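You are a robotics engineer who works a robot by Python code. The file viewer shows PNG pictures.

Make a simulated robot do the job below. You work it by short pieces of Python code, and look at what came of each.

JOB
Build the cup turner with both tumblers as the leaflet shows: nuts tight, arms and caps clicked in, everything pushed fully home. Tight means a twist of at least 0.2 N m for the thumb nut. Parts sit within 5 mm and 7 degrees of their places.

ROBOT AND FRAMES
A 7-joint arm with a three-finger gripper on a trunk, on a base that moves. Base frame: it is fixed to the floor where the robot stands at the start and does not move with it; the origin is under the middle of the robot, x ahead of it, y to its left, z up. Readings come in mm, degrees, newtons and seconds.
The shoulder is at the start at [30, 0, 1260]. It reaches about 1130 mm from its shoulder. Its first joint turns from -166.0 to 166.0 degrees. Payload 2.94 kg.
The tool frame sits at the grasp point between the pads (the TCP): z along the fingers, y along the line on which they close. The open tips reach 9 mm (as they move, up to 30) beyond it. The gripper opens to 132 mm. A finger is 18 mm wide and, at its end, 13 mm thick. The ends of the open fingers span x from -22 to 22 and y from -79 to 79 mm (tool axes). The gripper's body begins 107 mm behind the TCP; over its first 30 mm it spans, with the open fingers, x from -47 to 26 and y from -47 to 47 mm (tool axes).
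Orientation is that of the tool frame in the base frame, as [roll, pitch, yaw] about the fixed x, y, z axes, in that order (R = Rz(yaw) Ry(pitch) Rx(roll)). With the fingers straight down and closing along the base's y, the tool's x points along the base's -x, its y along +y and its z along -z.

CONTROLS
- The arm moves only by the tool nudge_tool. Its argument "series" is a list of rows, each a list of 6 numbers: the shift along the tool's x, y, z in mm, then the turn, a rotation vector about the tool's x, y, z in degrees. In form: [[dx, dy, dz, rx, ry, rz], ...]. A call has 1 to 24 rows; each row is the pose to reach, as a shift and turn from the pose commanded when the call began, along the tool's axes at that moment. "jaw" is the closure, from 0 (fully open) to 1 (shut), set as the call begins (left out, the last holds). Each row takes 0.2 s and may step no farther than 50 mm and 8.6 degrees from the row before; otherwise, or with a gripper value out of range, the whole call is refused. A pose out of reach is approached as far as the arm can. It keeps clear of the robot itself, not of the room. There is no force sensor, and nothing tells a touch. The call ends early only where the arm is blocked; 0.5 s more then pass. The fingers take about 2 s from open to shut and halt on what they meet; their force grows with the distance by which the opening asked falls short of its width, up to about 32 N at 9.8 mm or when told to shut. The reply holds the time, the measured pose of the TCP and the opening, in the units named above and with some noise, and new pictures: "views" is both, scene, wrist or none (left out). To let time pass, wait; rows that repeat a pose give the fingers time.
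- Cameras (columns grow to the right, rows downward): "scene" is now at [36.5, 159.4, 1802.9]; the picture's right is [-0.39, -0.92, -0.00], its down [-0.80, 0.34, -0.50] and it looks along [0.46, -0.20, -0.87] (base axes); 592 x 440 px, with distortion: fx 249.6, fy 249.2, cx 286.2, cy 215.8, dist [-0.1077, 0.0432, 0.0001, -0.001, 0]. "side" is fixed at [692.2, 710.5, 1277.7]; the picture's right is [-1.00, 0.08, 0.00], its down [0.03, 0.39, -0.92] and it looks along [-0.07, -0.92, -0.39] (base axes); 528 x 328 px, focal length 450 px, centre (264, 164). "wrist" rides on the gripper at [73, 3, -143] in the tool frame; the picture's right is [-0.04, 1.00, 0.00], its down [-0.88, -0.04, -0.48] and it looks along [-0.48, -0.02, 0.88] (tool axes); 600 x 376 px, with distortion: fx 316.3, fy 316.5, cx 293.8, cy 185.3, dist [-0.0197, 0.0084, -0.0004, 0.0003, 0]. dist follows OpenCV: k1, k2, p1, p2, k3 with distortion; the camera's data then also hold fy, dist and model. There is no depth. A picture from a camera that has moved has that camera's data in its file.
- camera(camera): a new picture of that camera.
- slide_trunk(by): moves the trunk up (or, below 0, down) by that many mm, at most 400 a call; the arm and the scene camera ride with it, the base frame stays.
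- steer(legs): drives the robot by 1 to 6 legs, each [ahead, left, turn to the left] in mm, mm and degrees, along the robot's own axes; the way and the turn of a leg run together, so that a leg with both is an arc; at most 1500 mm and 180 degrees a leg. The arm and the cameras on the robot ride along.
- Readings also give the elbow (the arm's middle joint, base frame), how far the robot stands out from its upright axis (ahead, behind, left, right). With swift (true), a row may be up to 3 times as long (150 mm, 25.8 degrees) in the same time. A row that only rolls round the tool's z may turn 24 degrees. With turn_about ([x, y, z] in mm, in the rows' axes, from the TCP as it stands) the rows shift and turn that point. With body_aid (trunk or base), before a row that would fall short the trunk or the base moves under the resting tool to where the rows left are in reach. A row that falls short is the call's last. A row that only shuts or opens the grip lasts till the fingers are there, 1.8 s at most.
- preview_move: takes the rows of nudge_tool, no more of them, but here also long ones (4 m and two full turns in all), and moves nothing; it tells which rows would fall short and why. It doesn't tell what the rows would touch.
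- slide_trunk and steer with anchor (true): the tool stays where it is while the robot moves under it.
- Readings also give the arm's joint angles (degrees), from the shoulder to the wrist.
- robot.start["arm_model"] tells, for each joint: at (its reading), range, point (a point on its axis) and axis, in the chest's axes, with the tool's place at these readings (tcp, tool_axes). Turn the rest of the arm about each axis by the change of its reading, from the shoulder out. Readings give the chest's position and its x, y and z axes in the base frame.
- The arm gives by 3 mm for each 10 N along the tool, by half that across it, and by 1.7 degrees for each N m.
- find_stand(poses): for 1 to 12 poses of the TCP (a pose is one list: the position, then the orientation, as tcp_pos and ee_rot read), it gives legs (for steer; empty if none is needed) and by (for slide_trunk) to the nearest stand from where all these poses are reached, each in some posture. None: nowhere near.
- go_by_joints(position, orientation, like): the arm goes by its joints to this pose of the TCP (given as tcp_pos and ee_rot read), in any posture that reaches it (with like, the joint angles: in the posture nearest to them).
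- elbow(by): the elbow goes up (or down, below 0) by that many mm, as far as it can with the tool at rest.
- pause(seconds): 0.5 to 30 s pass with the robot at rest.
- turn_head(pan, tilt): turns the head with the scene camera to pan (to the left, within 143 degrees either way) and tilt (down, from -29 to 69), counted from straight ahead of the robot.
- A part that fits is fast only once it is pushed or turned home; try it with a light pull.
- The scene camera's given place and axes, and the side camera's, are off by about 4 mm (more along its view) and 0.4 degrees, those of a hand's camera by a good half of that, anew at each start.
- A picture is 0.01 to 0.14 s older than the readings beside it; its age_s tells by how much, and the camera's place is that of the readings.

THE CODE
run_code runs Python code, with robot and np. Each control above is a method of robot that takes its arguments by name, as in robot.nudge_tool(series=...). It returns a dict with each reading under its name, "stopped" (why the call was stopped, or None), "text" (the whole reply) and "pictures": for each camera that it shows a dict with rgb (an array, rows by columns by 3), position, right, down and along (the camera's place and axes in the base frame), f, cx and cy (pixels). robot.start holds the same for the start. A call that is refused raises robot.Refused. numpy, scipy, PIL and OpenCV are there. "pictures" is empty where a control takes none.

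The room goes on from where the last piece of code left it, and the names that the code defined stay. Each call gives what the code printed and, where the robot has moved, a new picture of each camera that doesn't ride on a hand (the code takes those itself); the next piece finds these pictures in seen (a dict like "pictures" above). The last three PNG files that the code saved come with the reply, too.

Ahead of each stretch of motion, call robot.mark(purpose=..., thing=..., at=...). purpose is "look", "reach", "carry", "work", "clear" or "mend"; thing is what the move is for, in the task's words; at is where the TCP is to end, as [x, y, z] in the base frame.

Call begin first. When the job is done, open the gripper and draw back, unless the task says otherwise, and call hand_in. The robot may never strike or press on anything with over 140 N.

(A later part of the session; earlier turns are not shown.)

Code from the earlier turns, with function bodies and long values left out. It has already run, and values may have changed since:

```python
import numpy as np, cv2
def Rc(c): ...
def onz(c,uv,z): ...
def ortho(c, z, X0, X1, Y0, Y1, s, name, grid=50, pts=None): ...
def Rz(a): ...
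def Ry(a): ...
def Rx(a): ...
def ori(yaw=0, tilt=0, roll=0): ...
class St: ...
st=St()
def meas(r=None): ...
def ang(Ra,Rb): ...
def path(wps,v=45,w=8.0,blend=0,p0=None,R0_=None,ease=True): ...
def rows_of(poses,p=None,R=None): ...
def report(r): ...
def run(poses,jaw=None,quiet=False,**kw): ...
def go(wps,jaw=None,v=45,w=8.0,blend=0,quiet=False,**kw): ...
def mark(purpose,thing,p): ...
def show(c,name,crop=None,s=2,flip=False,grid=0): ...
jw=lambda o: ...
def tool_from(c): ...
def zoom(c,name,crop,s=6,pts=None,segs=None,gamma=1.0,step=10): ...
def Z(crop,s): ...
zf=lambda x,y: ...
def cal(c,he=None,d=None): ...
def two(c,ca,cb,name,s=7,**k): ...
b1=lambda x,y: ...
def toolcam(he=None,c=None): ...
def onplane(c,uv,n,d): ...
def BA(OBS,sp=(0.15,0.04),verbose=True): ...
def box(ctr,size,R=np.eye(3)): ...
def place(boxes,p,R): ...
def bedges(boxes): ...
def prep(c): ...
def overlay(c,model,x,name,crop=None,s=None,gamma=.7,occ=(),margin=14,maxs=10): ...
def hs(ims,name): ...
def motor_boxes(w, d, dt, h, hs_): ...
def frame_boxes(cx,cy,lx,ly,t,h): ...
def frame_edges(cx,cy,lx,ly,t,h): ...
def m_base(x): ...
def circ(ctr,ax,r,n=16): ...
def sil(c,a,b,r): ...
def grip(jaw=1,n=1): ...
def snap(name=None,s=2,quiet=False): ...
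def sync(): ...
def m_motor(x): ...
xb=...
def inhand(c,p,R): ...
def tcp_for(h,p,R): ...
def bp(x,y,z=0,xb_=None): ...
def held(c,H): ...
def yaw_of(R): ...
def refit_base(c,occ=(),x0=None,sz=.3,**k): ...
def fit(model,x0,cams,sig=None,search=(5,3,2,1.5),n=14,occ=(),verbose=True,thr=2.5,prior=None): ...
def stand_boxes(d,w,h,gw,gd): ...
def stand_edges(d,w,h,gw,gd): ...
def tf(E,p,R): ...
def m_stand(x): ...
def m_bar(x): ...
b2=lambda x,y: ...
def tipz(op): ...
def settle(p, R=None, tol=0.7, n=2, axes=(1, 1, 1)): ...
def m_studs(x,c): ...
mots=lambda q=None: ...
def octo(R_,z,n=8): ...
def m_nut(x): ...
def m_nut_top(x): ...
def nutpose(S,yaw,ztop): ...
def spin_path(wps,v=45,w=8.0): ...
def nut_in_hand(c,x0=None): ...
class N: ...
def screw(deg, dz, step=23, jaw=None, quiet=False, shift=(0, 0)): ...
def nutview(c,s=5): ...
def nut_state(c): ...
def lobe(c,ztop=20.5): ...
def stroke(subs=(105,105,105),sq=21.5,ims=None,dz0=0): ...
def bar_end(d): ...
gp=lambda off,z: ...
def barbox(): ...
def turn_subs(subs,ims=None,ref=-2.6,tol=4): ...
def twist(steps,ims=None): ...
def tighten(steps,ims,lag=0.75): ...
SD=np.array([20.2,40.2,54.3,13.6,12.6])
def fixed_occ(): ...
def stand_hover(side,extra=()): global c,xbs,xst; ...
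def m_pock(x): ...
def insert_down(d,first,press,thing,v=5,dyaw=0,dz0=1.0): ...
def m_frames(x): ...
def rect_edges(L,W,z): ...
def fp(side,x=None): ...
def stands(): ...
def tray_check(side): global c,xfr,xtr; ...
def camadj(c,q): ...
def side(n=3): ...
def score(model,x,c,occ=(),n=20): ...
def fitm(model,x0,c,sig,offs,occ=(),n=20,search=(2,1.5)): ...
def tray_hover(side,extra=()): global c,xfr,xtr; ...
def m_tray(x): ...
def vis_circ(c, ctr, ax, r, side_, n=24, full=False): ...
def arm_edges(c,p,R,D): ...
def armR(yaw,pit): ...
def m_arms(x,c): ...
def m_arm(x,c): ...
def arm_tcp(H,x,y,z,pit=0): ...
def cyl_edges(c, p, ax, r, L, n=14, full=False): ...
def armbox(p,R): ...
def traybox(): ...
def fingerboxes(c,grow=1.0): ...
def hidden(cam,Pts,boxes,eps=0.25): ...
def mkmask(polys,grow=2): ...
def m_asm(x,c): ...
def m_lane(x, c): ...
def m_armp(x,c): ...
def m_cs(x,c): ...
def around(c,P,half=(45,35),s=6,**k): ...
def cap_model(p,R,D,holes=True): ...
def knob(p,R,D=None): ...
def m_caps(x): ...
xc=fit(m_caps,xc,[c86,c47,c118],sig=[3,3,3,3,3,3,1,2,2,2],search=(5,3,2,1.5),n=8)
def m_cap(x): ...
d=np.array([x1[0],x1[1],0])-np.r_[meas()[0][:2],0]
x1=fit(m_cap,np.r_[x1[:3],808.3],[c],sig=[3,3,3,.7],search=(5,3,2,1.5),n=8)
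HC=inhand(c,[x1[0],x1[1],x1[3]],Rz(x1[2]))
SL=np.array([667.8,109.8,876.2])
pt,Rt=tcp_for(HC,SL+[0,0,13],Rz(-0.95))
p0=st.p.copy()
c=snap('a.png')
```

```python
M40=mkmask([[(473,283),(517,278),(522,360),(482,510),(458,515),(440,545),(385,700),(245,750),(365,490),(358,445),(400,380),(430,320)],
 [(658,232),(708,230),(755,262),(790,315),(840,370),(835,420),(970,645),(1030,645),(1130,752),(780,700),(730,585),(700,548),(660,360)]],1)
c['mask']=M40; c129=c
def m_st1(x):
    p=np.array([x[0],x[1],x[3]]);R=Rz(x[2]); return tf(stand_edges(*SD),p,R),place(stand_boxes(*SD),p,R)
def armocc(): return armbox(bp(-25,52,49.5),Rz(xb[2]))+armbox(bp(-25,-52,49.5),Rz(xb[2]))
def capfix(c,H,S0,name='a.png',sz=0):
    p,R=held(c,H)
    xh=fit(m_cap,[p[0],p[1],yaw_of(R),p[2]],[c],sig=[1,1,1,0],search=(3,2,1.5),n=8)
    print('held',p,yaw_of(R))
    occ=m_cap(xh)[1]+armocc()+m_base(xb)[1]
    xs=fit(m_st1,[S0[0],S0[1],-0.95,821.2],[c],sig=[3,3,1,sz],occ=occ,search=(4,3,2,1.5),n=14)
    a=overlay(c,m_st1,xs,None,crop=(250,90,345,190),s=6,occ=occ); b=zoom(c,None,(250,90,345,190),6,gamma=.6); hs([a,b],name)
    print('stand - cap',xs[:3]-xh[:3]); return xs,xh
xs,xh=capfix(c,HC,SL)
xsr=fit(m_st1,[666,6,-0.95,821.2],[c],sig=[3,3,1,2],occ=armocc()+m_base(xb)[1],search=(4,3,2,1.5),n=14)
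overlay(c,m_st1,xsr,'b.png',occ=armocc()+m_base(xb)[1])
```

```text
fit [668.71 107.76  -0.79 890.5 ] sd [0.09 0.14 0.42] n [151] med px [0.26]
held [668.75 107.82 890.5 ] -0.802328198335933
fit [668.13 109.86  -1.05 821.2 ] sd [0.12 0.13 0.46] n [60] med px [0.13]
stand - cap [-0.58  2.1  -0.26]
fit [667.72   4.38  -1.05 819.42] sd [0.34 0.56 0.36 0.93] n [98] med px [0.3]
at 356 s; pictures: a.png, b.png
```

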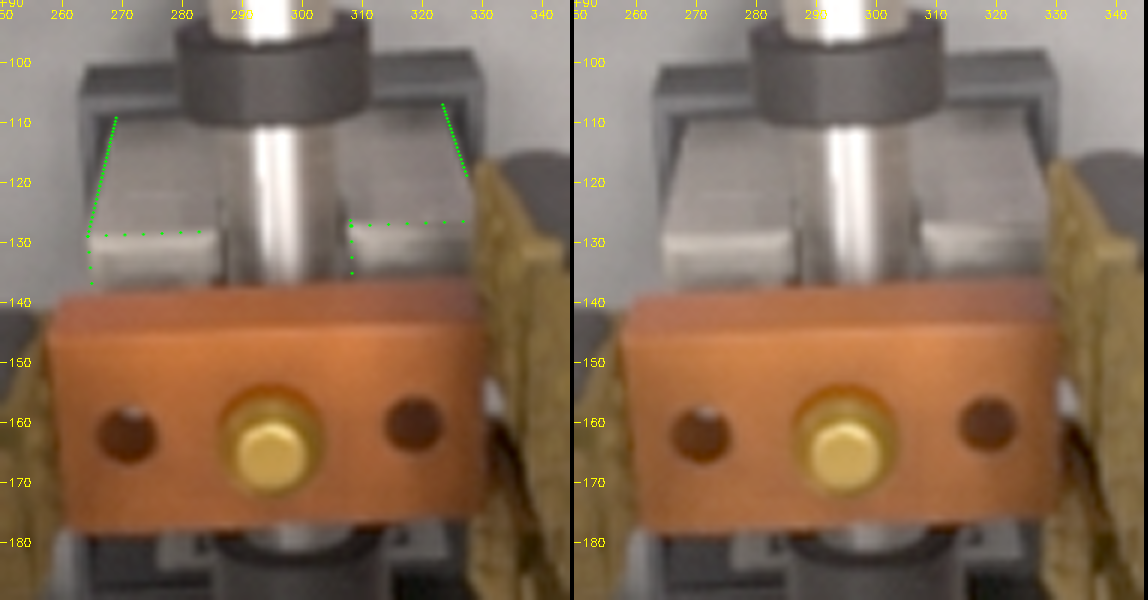

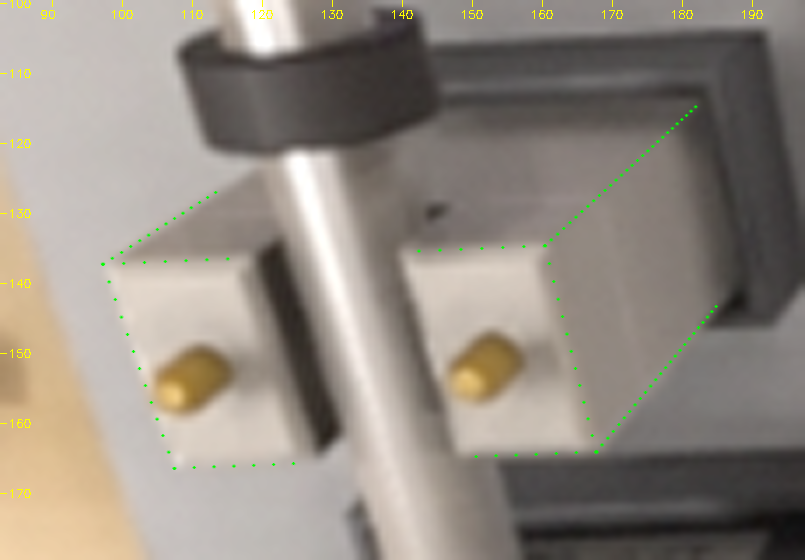

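```python
go([(st.p+[-0.6,2.0,-4.0],Rz(-0.2)@st.R)],v=4)
c=snap(); c['mask']=M40
xs,xh=capfix(c,HC,xs)
```

```text
t=357.5 tcp [667.18 110.3  917.3 ] err [-0.29 -1.64  1.  ] rot err [0.2, -0.1, 0.35] open 39.8 j [14.6, 36.8, 29.4, 76.0, 0.2, 37.4, 9.3] 
pic 130 cam-reading [ 1.46 -0.2  -0.16]
fit [666.91 110.19  -0.87 886.2 ] sd [0.09 0.14 0.41] n [152] med px [0.23]
held [666.96 110.26 886.2 ] -0.8025027209771124
fit [668.73 108.34  -0.99 821.2 ] sd [0.11 0.15 0.41] n [59] med px [0.13]
stand - cap [ 1.82 -1.85 -0.12]
at 358 s; pictures: scene, side, a.png
```

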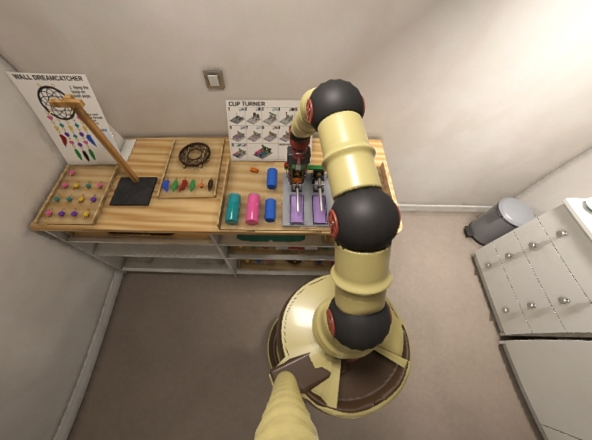

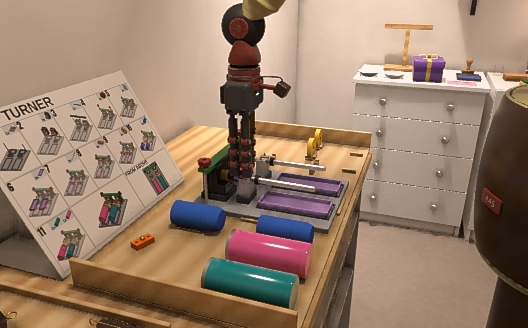

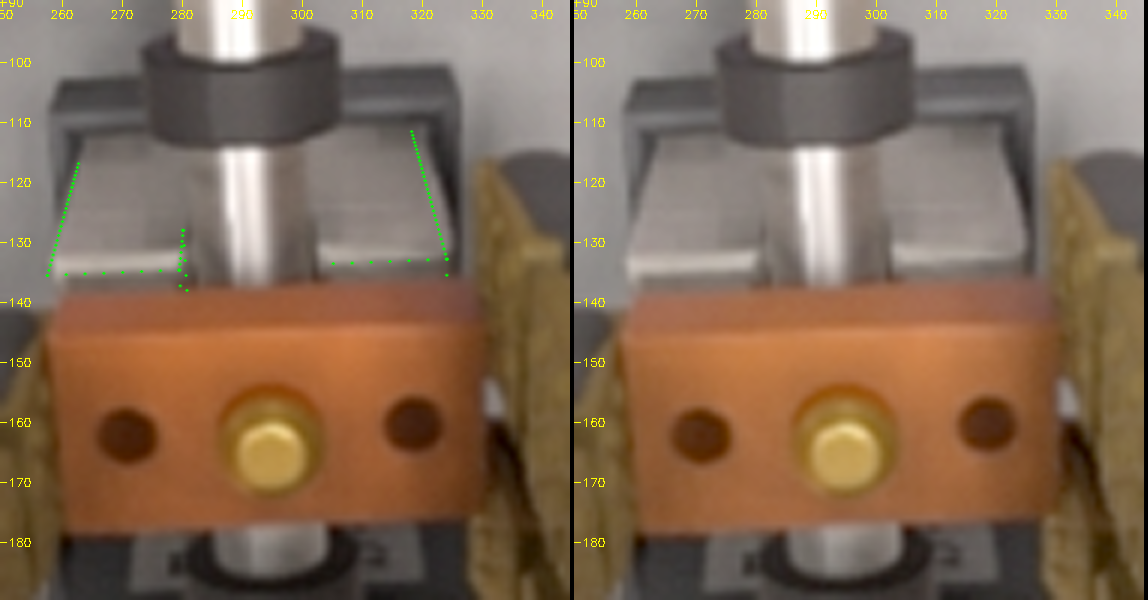

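```python
def stand_edge_off(c,H,v_l,v_r,ul=268,ur=316):
    p,R=held(c,H); a=onz(c,(ul,v_l),876.2); b=onz(c,(ur,v_r),876.2); return (a[0]+b[0])/2+10.1-p[0]
print('dx',stand_edge_off(c,HC,132.3,130.3))
go([(st.p+[0,-1.2,-1.0],None,3),(st.p+[0,-1.2,-4.0],None,2)])
c=snap(); c['mask']=M40
xs,xh=capfix(c,HC,[667.3,109])
```

```text
dx 0.08740544818567741
t=358.6 tcp [667.04 108.6  914.  ] err [-0.43 -2.14  1.7 ] rot err [0.2, -0.1, 0.35] open 39.8 j [14.8, 37.1, 29.5, 75.9, 0.2, 37.1, 9.2] 
pic 131 cam-reading [0.59 0.41 0.33]
fit [666.72 108.5   -0.96 882.9 ] sd [0.09 0.14 0.42] n [152] med px [0.25]
held [666.82 108.57 882.9 ] -0.8025027209771124
fit [668.86 108.5   -0.79 821.2 ] sd [0.11 0.15 0.41] n [56] med px [0.12]
stand - cap [ 2.14 -0.01  0.18]
at 359 s; pictures: scene, side, a.png
```

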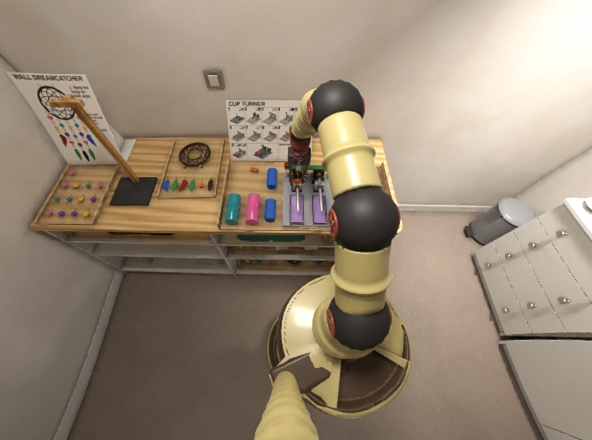

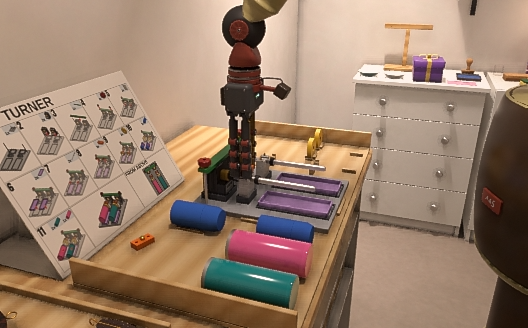

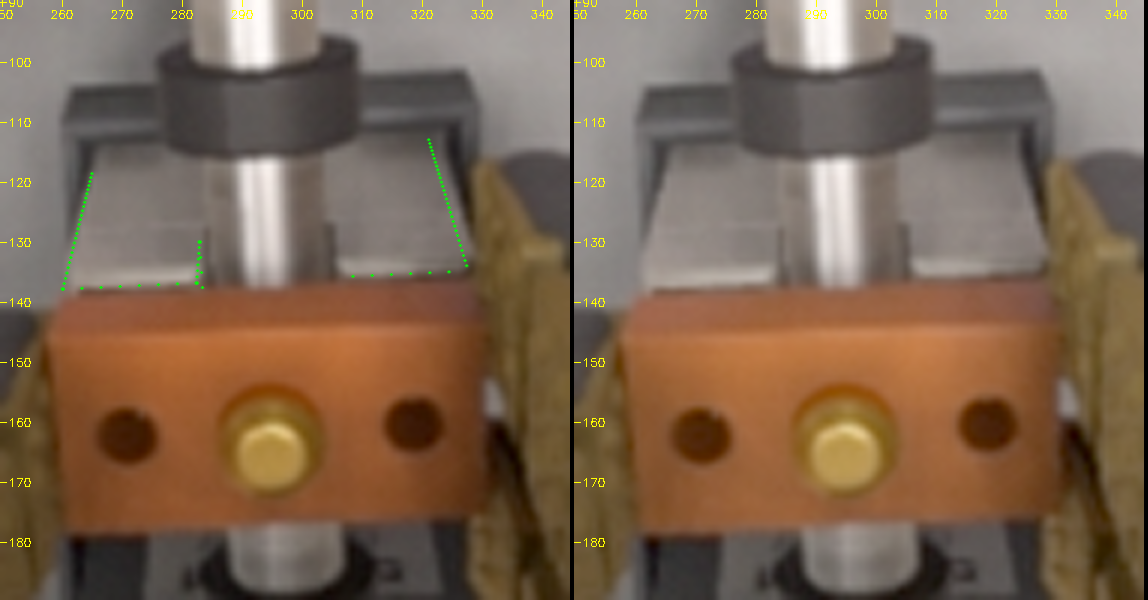

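```python
print('dx',stand_edge_off(c,HC,134.8,132.8))
c131=c
go([(st.p+[0.2,0.3,-6.5],None,2.5)])
c=snap(); c['mask']=M40; c132=c
print(held(c,HC)[0])
s2=side(6); hs([zoom(c131,None,(250,90,345,190),6,gamma=.6),zoom(c,None,(250,90,345,190),6,gamma=.6)],'a.png'); zoom(s2,'b.png',(215,155,270,200),16,gamma=.7,step=5)
```

```text
dx 0.5041035971177052
t=359.3 tcp [667.51 109.79 909.9 ] err [-0.16 -1.25  4.1 ] rot err [0.1, -0.0, 0.35] open 39.8 j [14.8, 37.7, 29.5, 75.5, 0.1, 37.1, 9.3] 
pic 132 cam-reading [ 0.63 -1.31 -0.55]
[667.24 109.7  878.8 ]
at 359 s; pictures: scene, side, a.png, b.png
```

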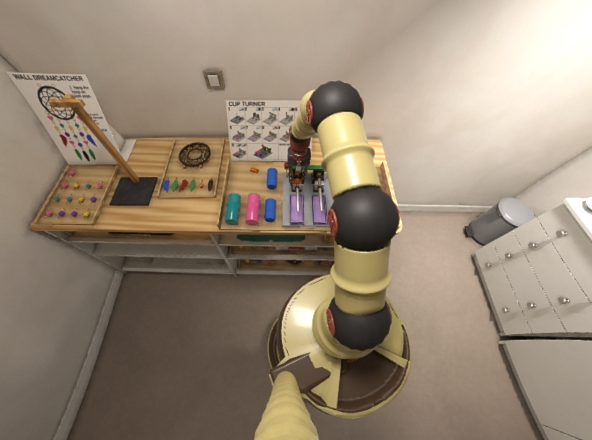

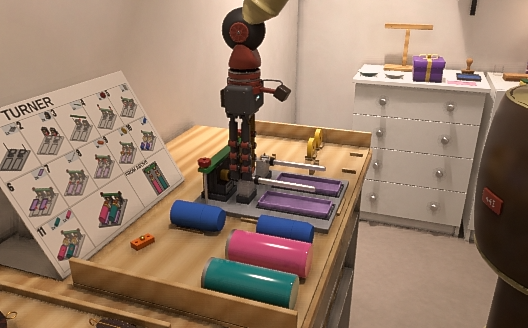

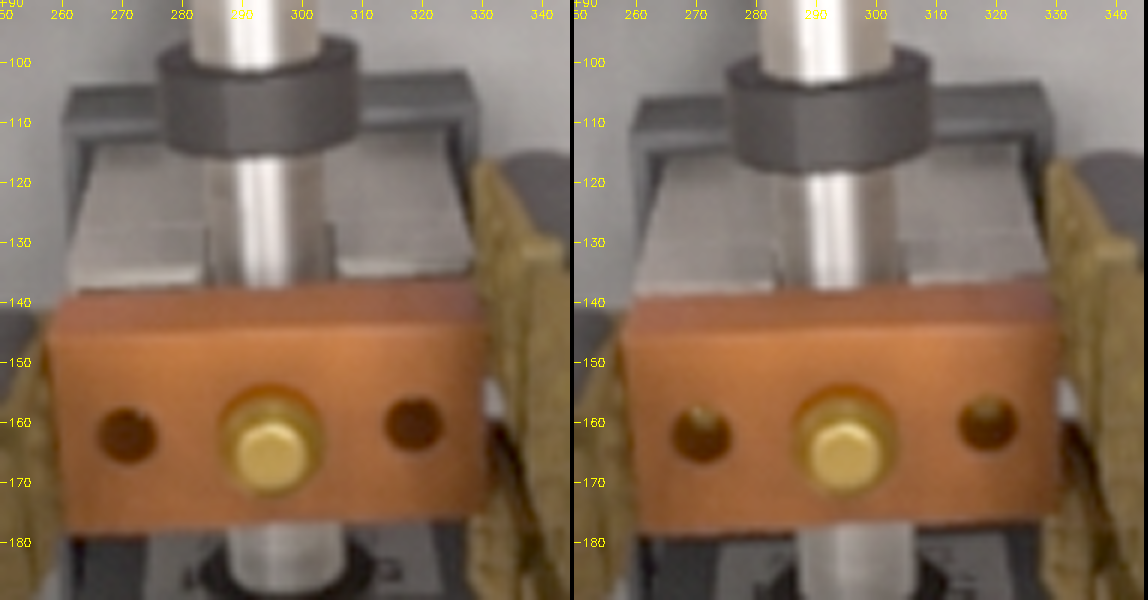

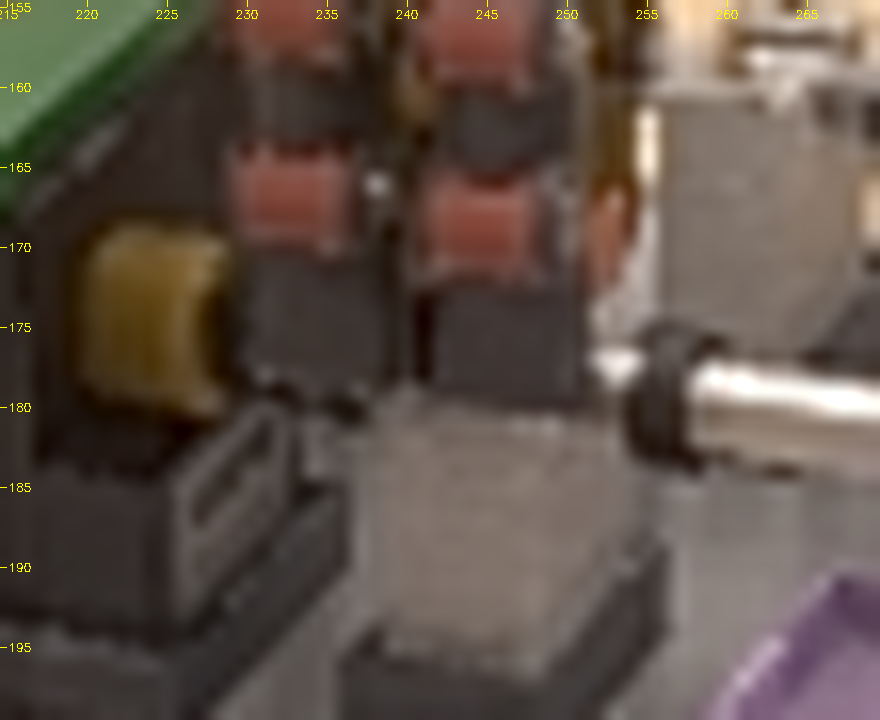

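```python
mark('work','cap',meas()[0]-[0,0,2.5])
go([(st.p+[0,0,-7.0],None,3)])
c=snap(); c['mask']=M40; c133=c
print(held(c,HC)[0])
hs([zoom(c132,None,(250,90,345,190),6,gamma=.6),zoom(c,None,(250,90,345,190),6,gamma=.6)],'a.png')
```

```text
t=360.1 tcp [667.96 109.76 909.8 ] err [ 0.28 -1.28 11.  ] rot err [0.1, 0.2, 0.35] open 39.8 j [14.8, 38.4, 29.2, 74.8, 0.2, 37.7, 9.2] 
pic 133 cam-reading [ 1.33 -1.63 -0.49]
[667.58 109.68 878.7 ]
at 360 s; pictures: scene, side, a.png
```

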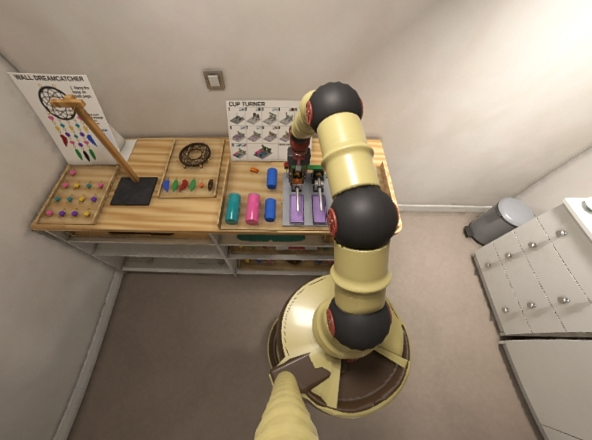

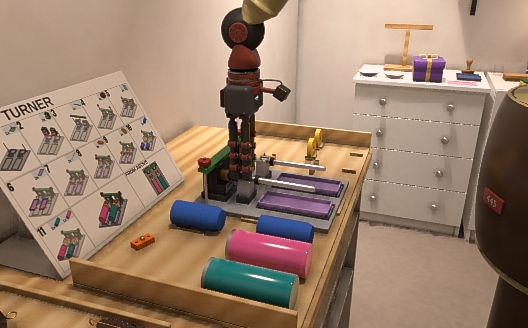

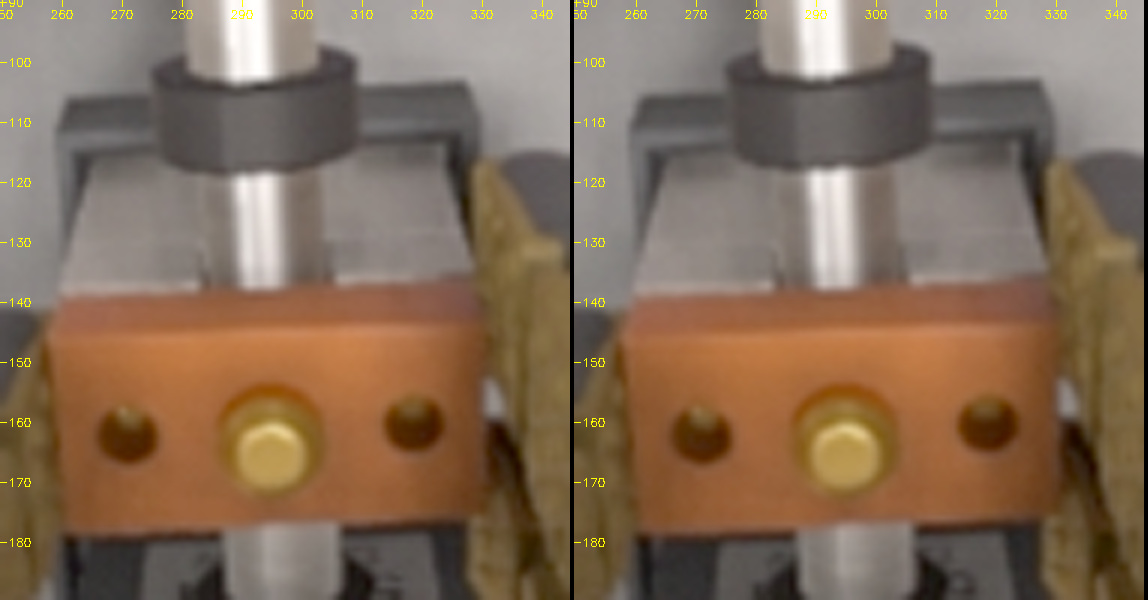

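```python
m1=meas()[0]
go([(np.array([st.p[0],st.p[1],m1[2]+3.5]),None,5)])
c=snap(); c['mask']=M40; c134=c
print(held(c,HC)[0])
hs([zoom(c133,None,(250,90,345,190),6,gamma=.6),zoom(c,None,(250,90,345,190),6,gamma=.6)],'a.png')
```

```text
t=361.1 tcp [666.57 109.7  913.1 ] err [-1.11 -1.33 -0.2 ] rot err [0.2, -0.0, 0.25] open 39.8 j [14.8, 37.2, 29.5, 75.8, 0.2, 37.2, 9.2] 
pic 134 cam-reading [ 3.49 -1.02 -0.21]
[666.29 109.67 882.  ]
at 361 s; pictures: scene, side, a.png
```

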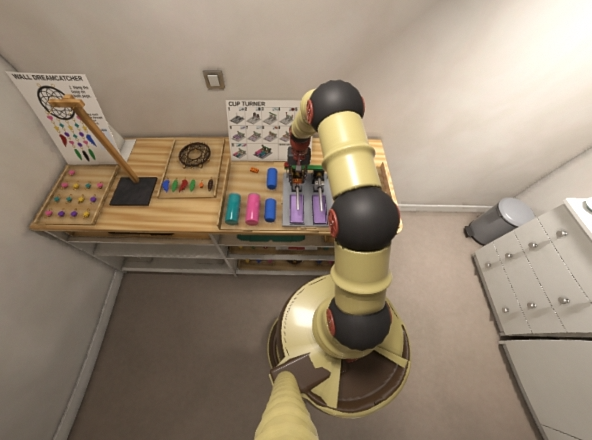

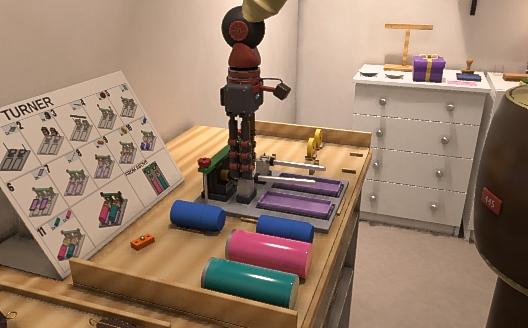

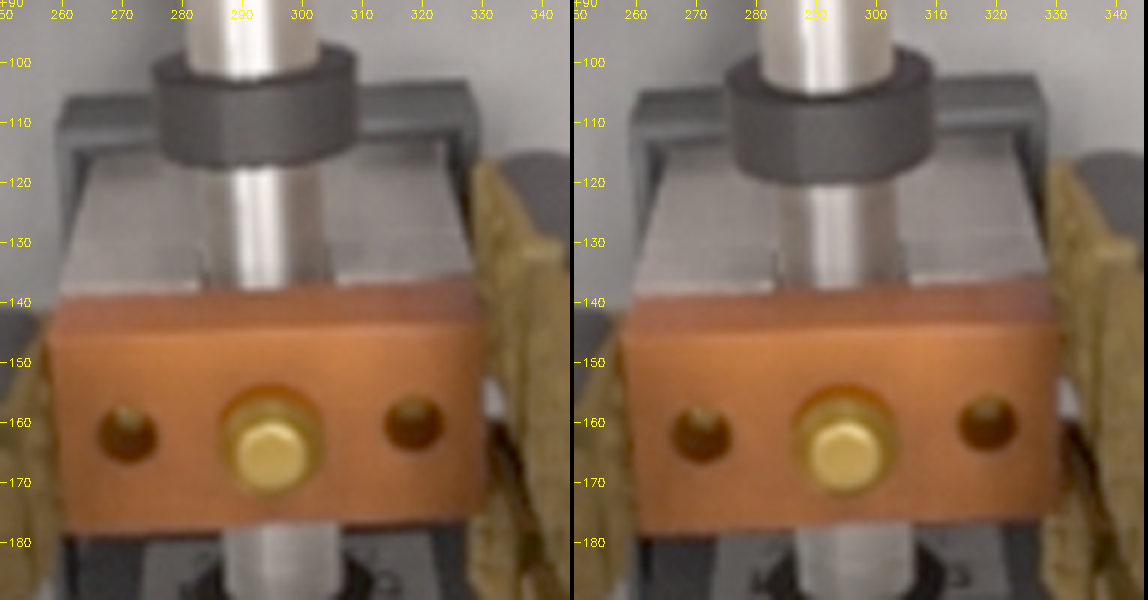

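```python
s3=side(8); zoom(s3,'a.png',(195,135,335,210),8,gamma=.7)
show(c134,'b.png'); show(c133,'c.png')
```

```text
at 361 s; pictures: a.png, b.png, c.png
```

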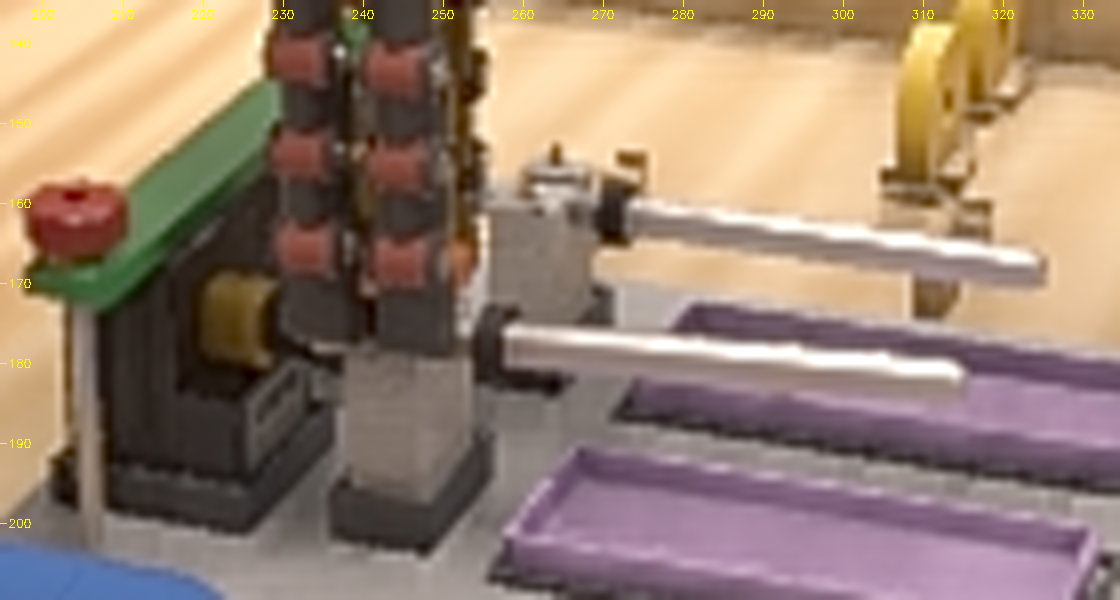

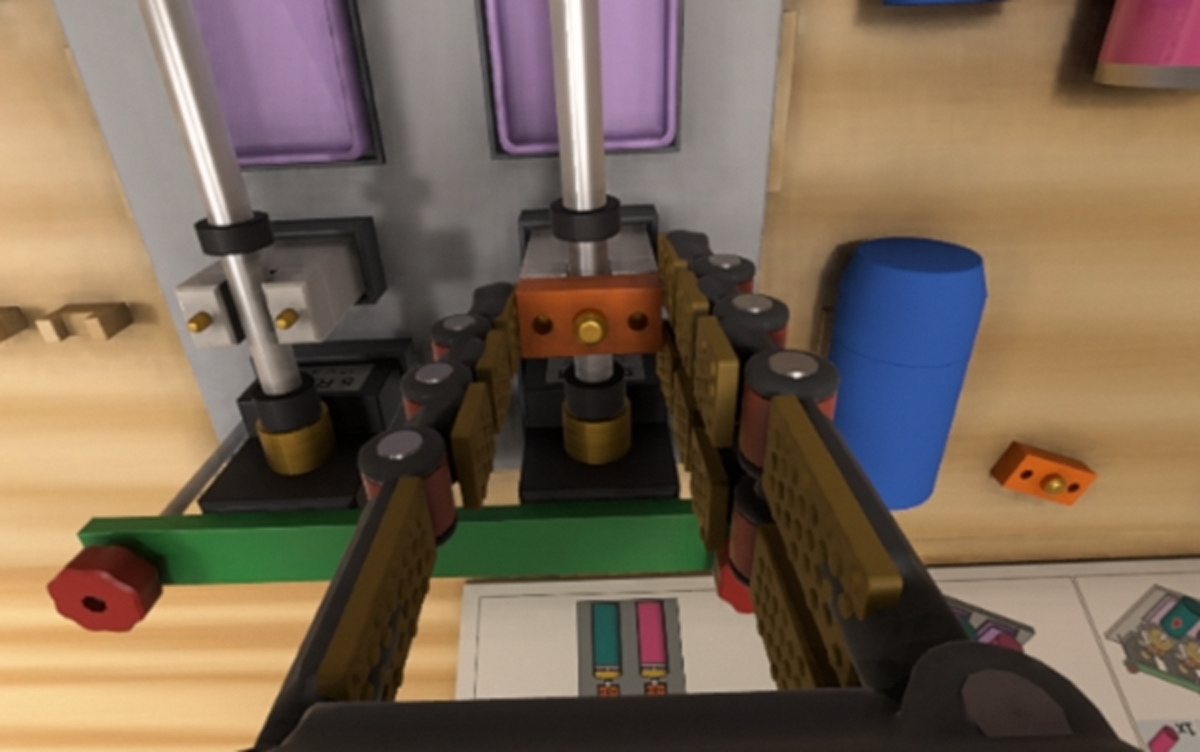

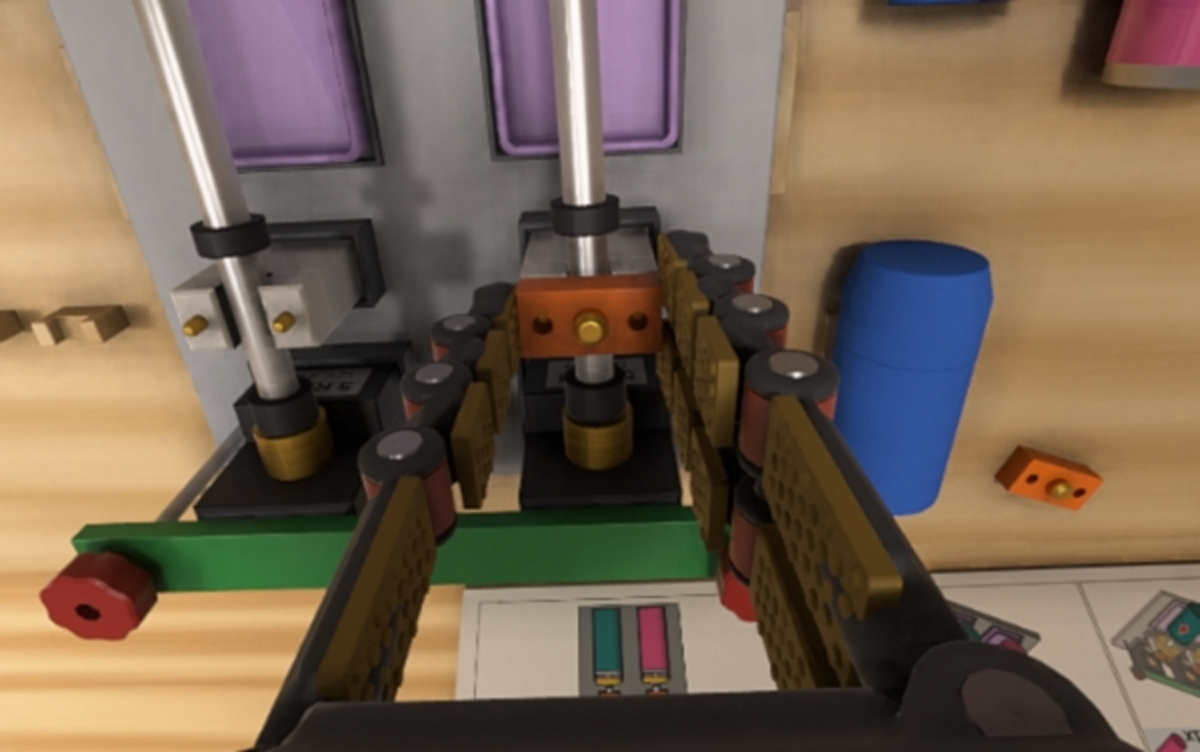

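```python
go([(np.array([st.p[0]+0.5,st.p[1],900.0]),None,4)])
c=snap(); c['mask']=M40; c135=c
hs([zoom(k,None,(255,90,345,260),5,gamma=.55) for k in(c133,c134,c135)],'a.png')
s4=side(8); zoom(s4,'b.png',(195,135,335,210),8,gamma=.7)
```

```text
t=362.2 tcp [668.6 110.8 910.4] err [ 0.42 -0.24 10.4 ] rot err [0.01, 0.3, 0.25] open 39.8 j [14.7, 38.4, 29.2, 74.7, 0.1, 37.9, 9.4] 
pic 135 cam-reading [ 0.48 -1.06 -1.67]
at 362 s; pictures: scene, side, a.png, b.png
```

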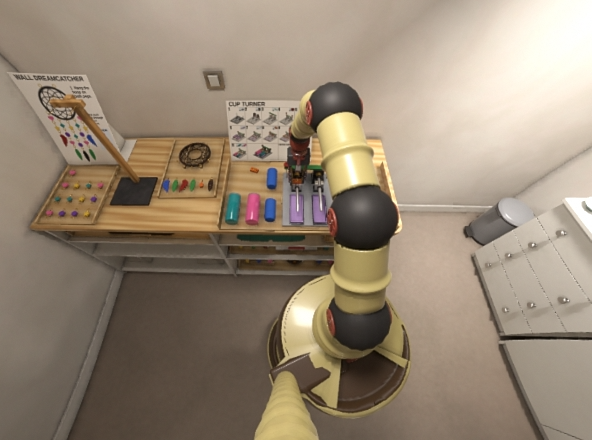

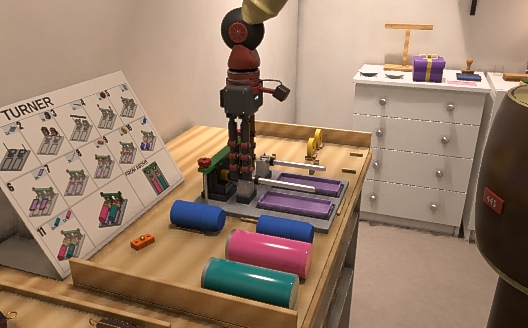

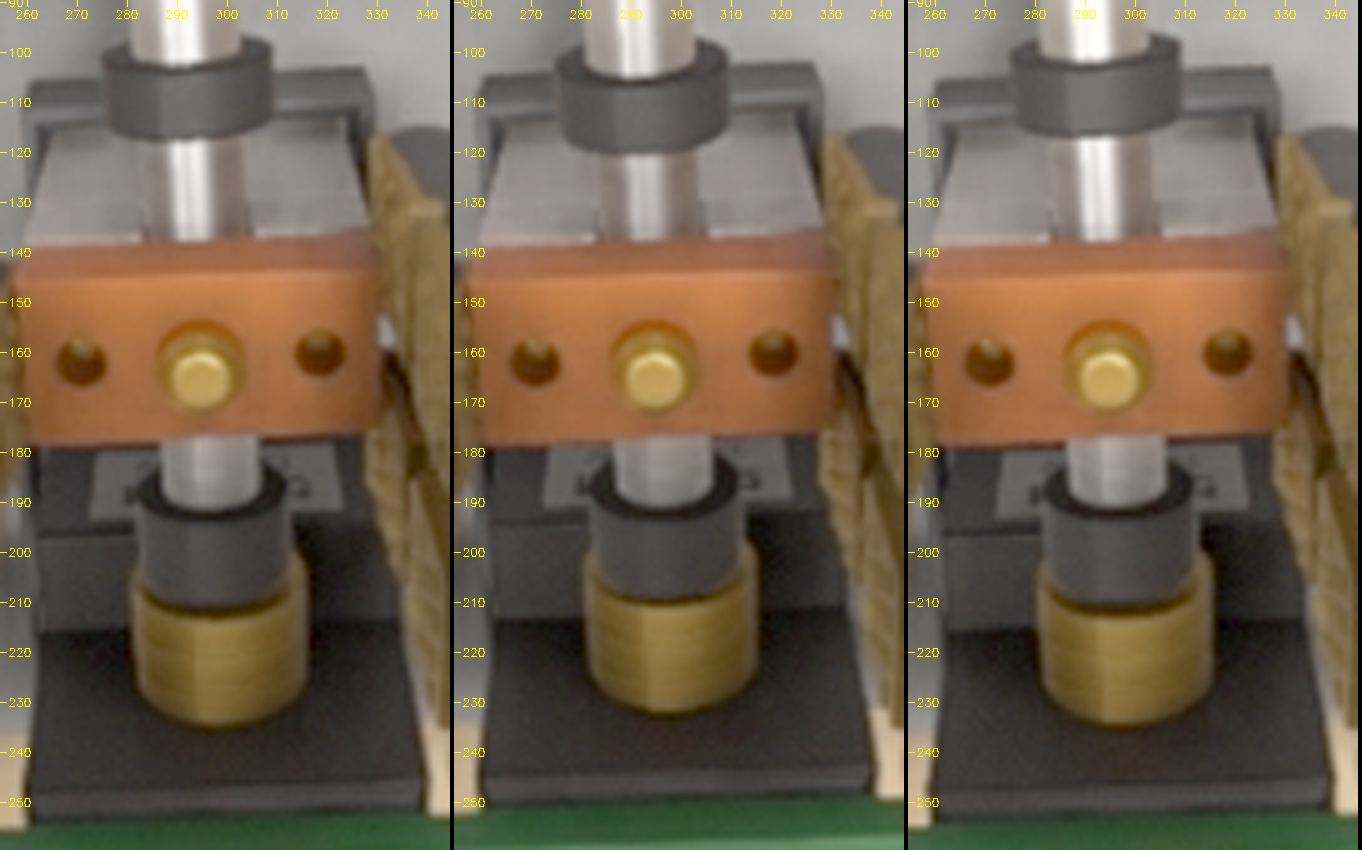

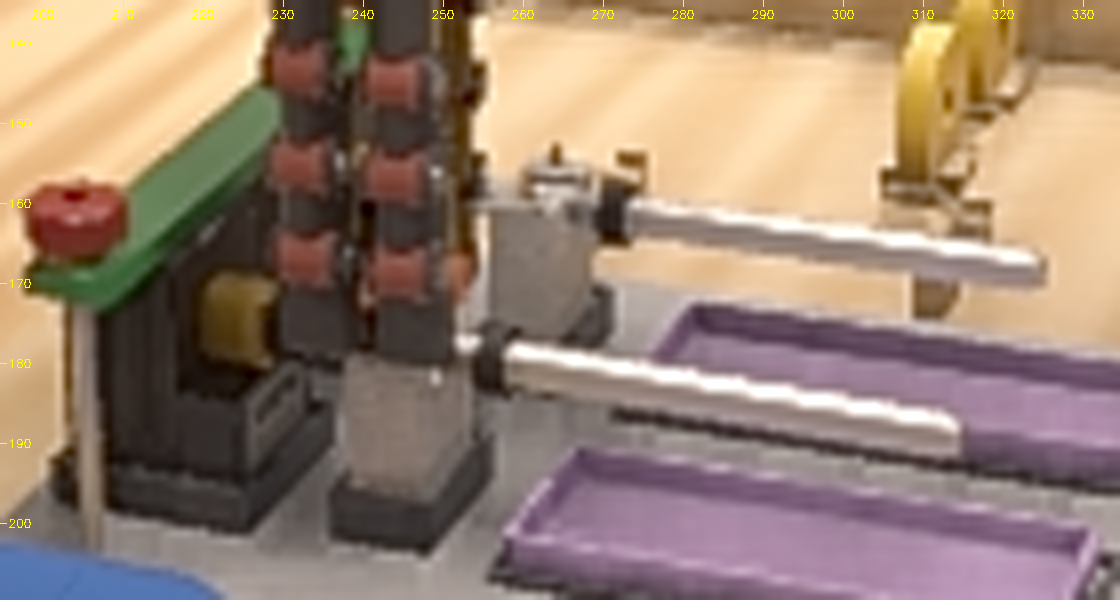

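```python
pm=meas()[0]
mark('clear','cap',[pm[0],pm[1],930])
go([(np.array([st.p[0],st.p[1],908.3]),None,5)],quiet=True)
grip(jw(52))
go([(np.array([pm[0],pm[1]+1,930]),None,15)],quiet=True)
gc=np.array([xc[3],xc[4],839.5])
mark('reach','cap',gc)
go([(np.array([680,190,932]),ori(-6),40),(gc+[-35,-30,75],ori(-17),45),(gc+[0,0,28],ori(xc[5]),25)])
c=snap('a.png')
x1=fit(m_cap,np.r_[xc[3:6],808.5],[c],sig=[3,3,3,.3],search=(5,3,2,1.5),n=8)
print(inhand(c,[x1[0],x1[1],808.5],np.eye(3))[0])
s4=side(10); zoom(s4,'b.png',(215,145,280,205),15,gamma=.7,step=5)
```

```text
t=363.8 tcp [668.47 110.09 909.1 ] err [ 0.29 -0.95  0.8 ] rot err [-0.0, -0.2, 0.35] open 51.9 j [14.7, 37.6, 29.6, 75.5, -0.1, 36.9, 9.5] 
t=367.3 tcp [793.64 320.78 870.2 ] err [-0.11  0.19  2.7 ] rot err [0.02, -0.22, 0.21] open 51.9 j [1.5, 71.7, 10.9, 37.6, 0.1, 59.2, 43.3] 
pic 136 cam-reading [ 1.08 -2.22 -0.4 ]
fit [794.01 321.66 -21.43 808.37] sd [0.14 0.12 0.49 0.29] n [186] med px [0.22]
[ 0.19  0.84 61.7 ]
at 367 s; pictures: scene, side, a.png, b.png
```

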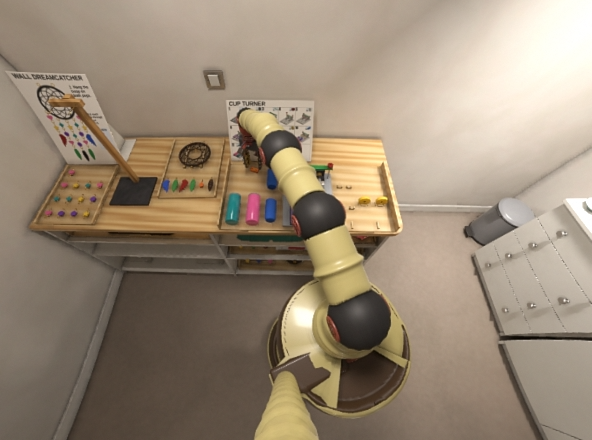

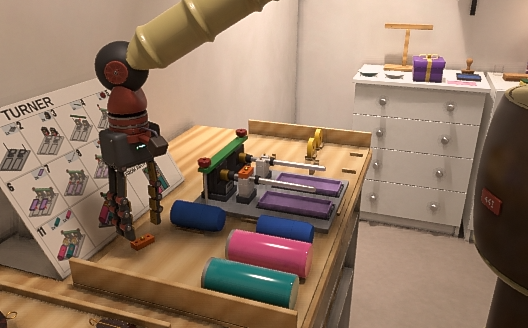

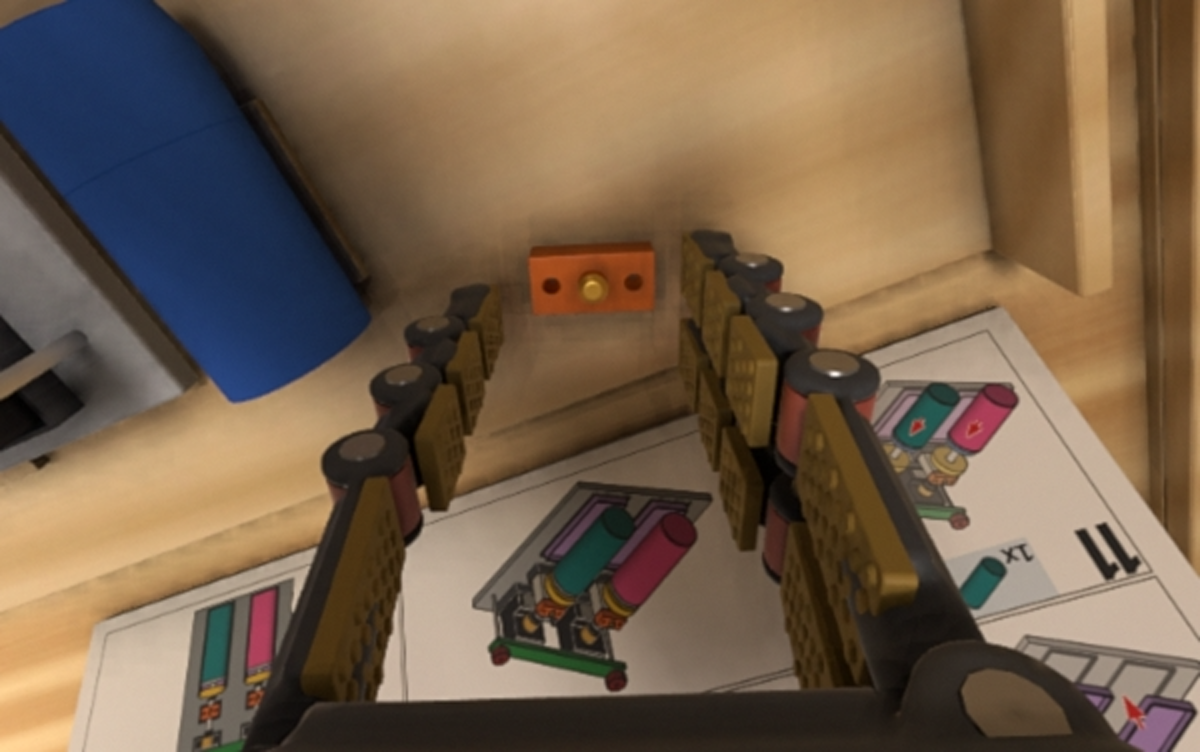

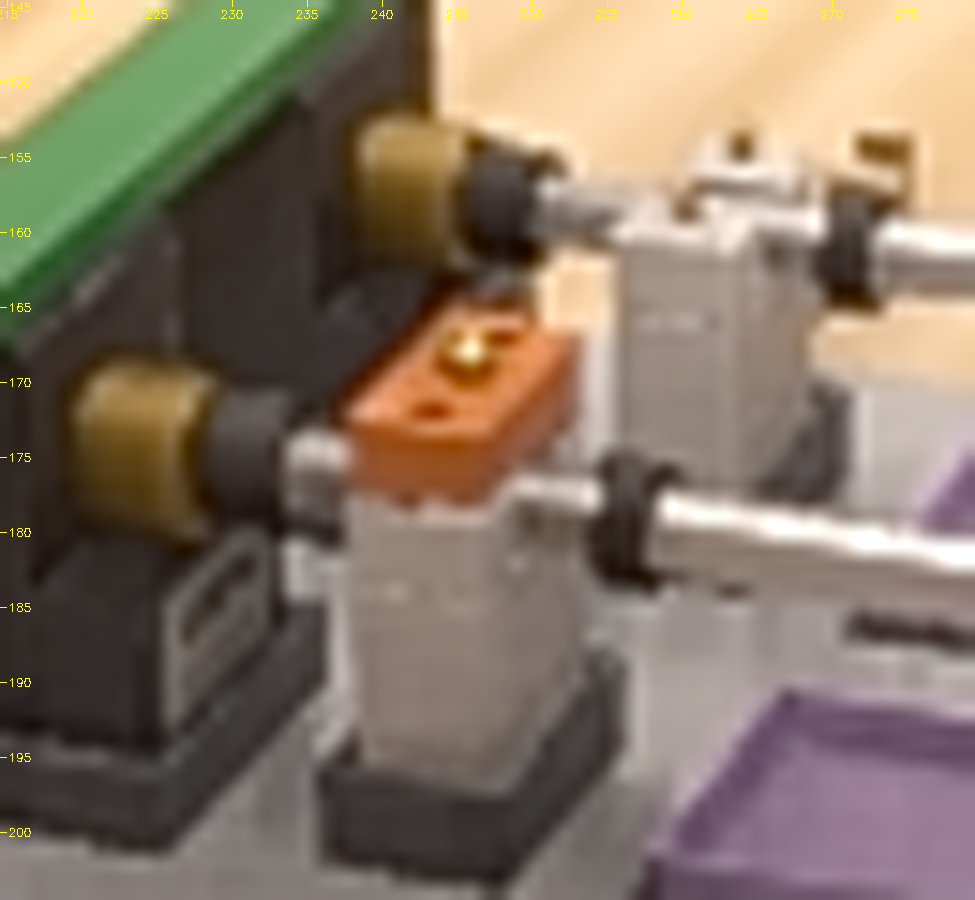

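```python
d=np.array([x1[0],x1[1],0])-np.r_[meas()[0][:2],0]
pt=st.p+d*0.7; pt[2]=837.6
go([(pt+[0,0,8],ori(-21.6),12),(pt,None,5)])
grip(1)
c=snap('a.png'); c['mask']=M40
x1=fit(m_cap,np.r_[x1[:3],808.4],[c],sig=[3,3,3,.7],search=(5,3,2,1.5),n=8)
HC2=inhand(c,[x1[0],x1[1],x1[3]],Rz(x1[2])); print(HC2[0],yaw_of(HC2[1]))
overlay(c,m_cap,x1,'b.png')
```

```text
t=368.5 tcp [794.46 322.66 838.3 ] err [0.45 1.45 0.7 ] rot err [-0.04, -0.09, 0.1] open 51.9 j [1.4, 75.7, 10.2, 35.0, 0.1, 58.7, 43.3] 
t=369.6 tcp [794.77 323.23 838.8 ] err [0.75 2.02 1.2 ] rot err [0.13, 0.06, 0.1] open 40.1 j [1.4, 75.9, 10.1, 34.8, 0.3, 58.9, 43.2] 
pic 137 cam-reading [ 0.87 -2.4  -1.15]
fit [794.32 323.34 -21.2  808.43] sd [0.26 0.17 0.45 0.61] n [152] med px [0.21]
[ 0.41 -0.11 30.37] 179.69917274294193
at 370 s; pictures: scene, side, a.png, b.png
```

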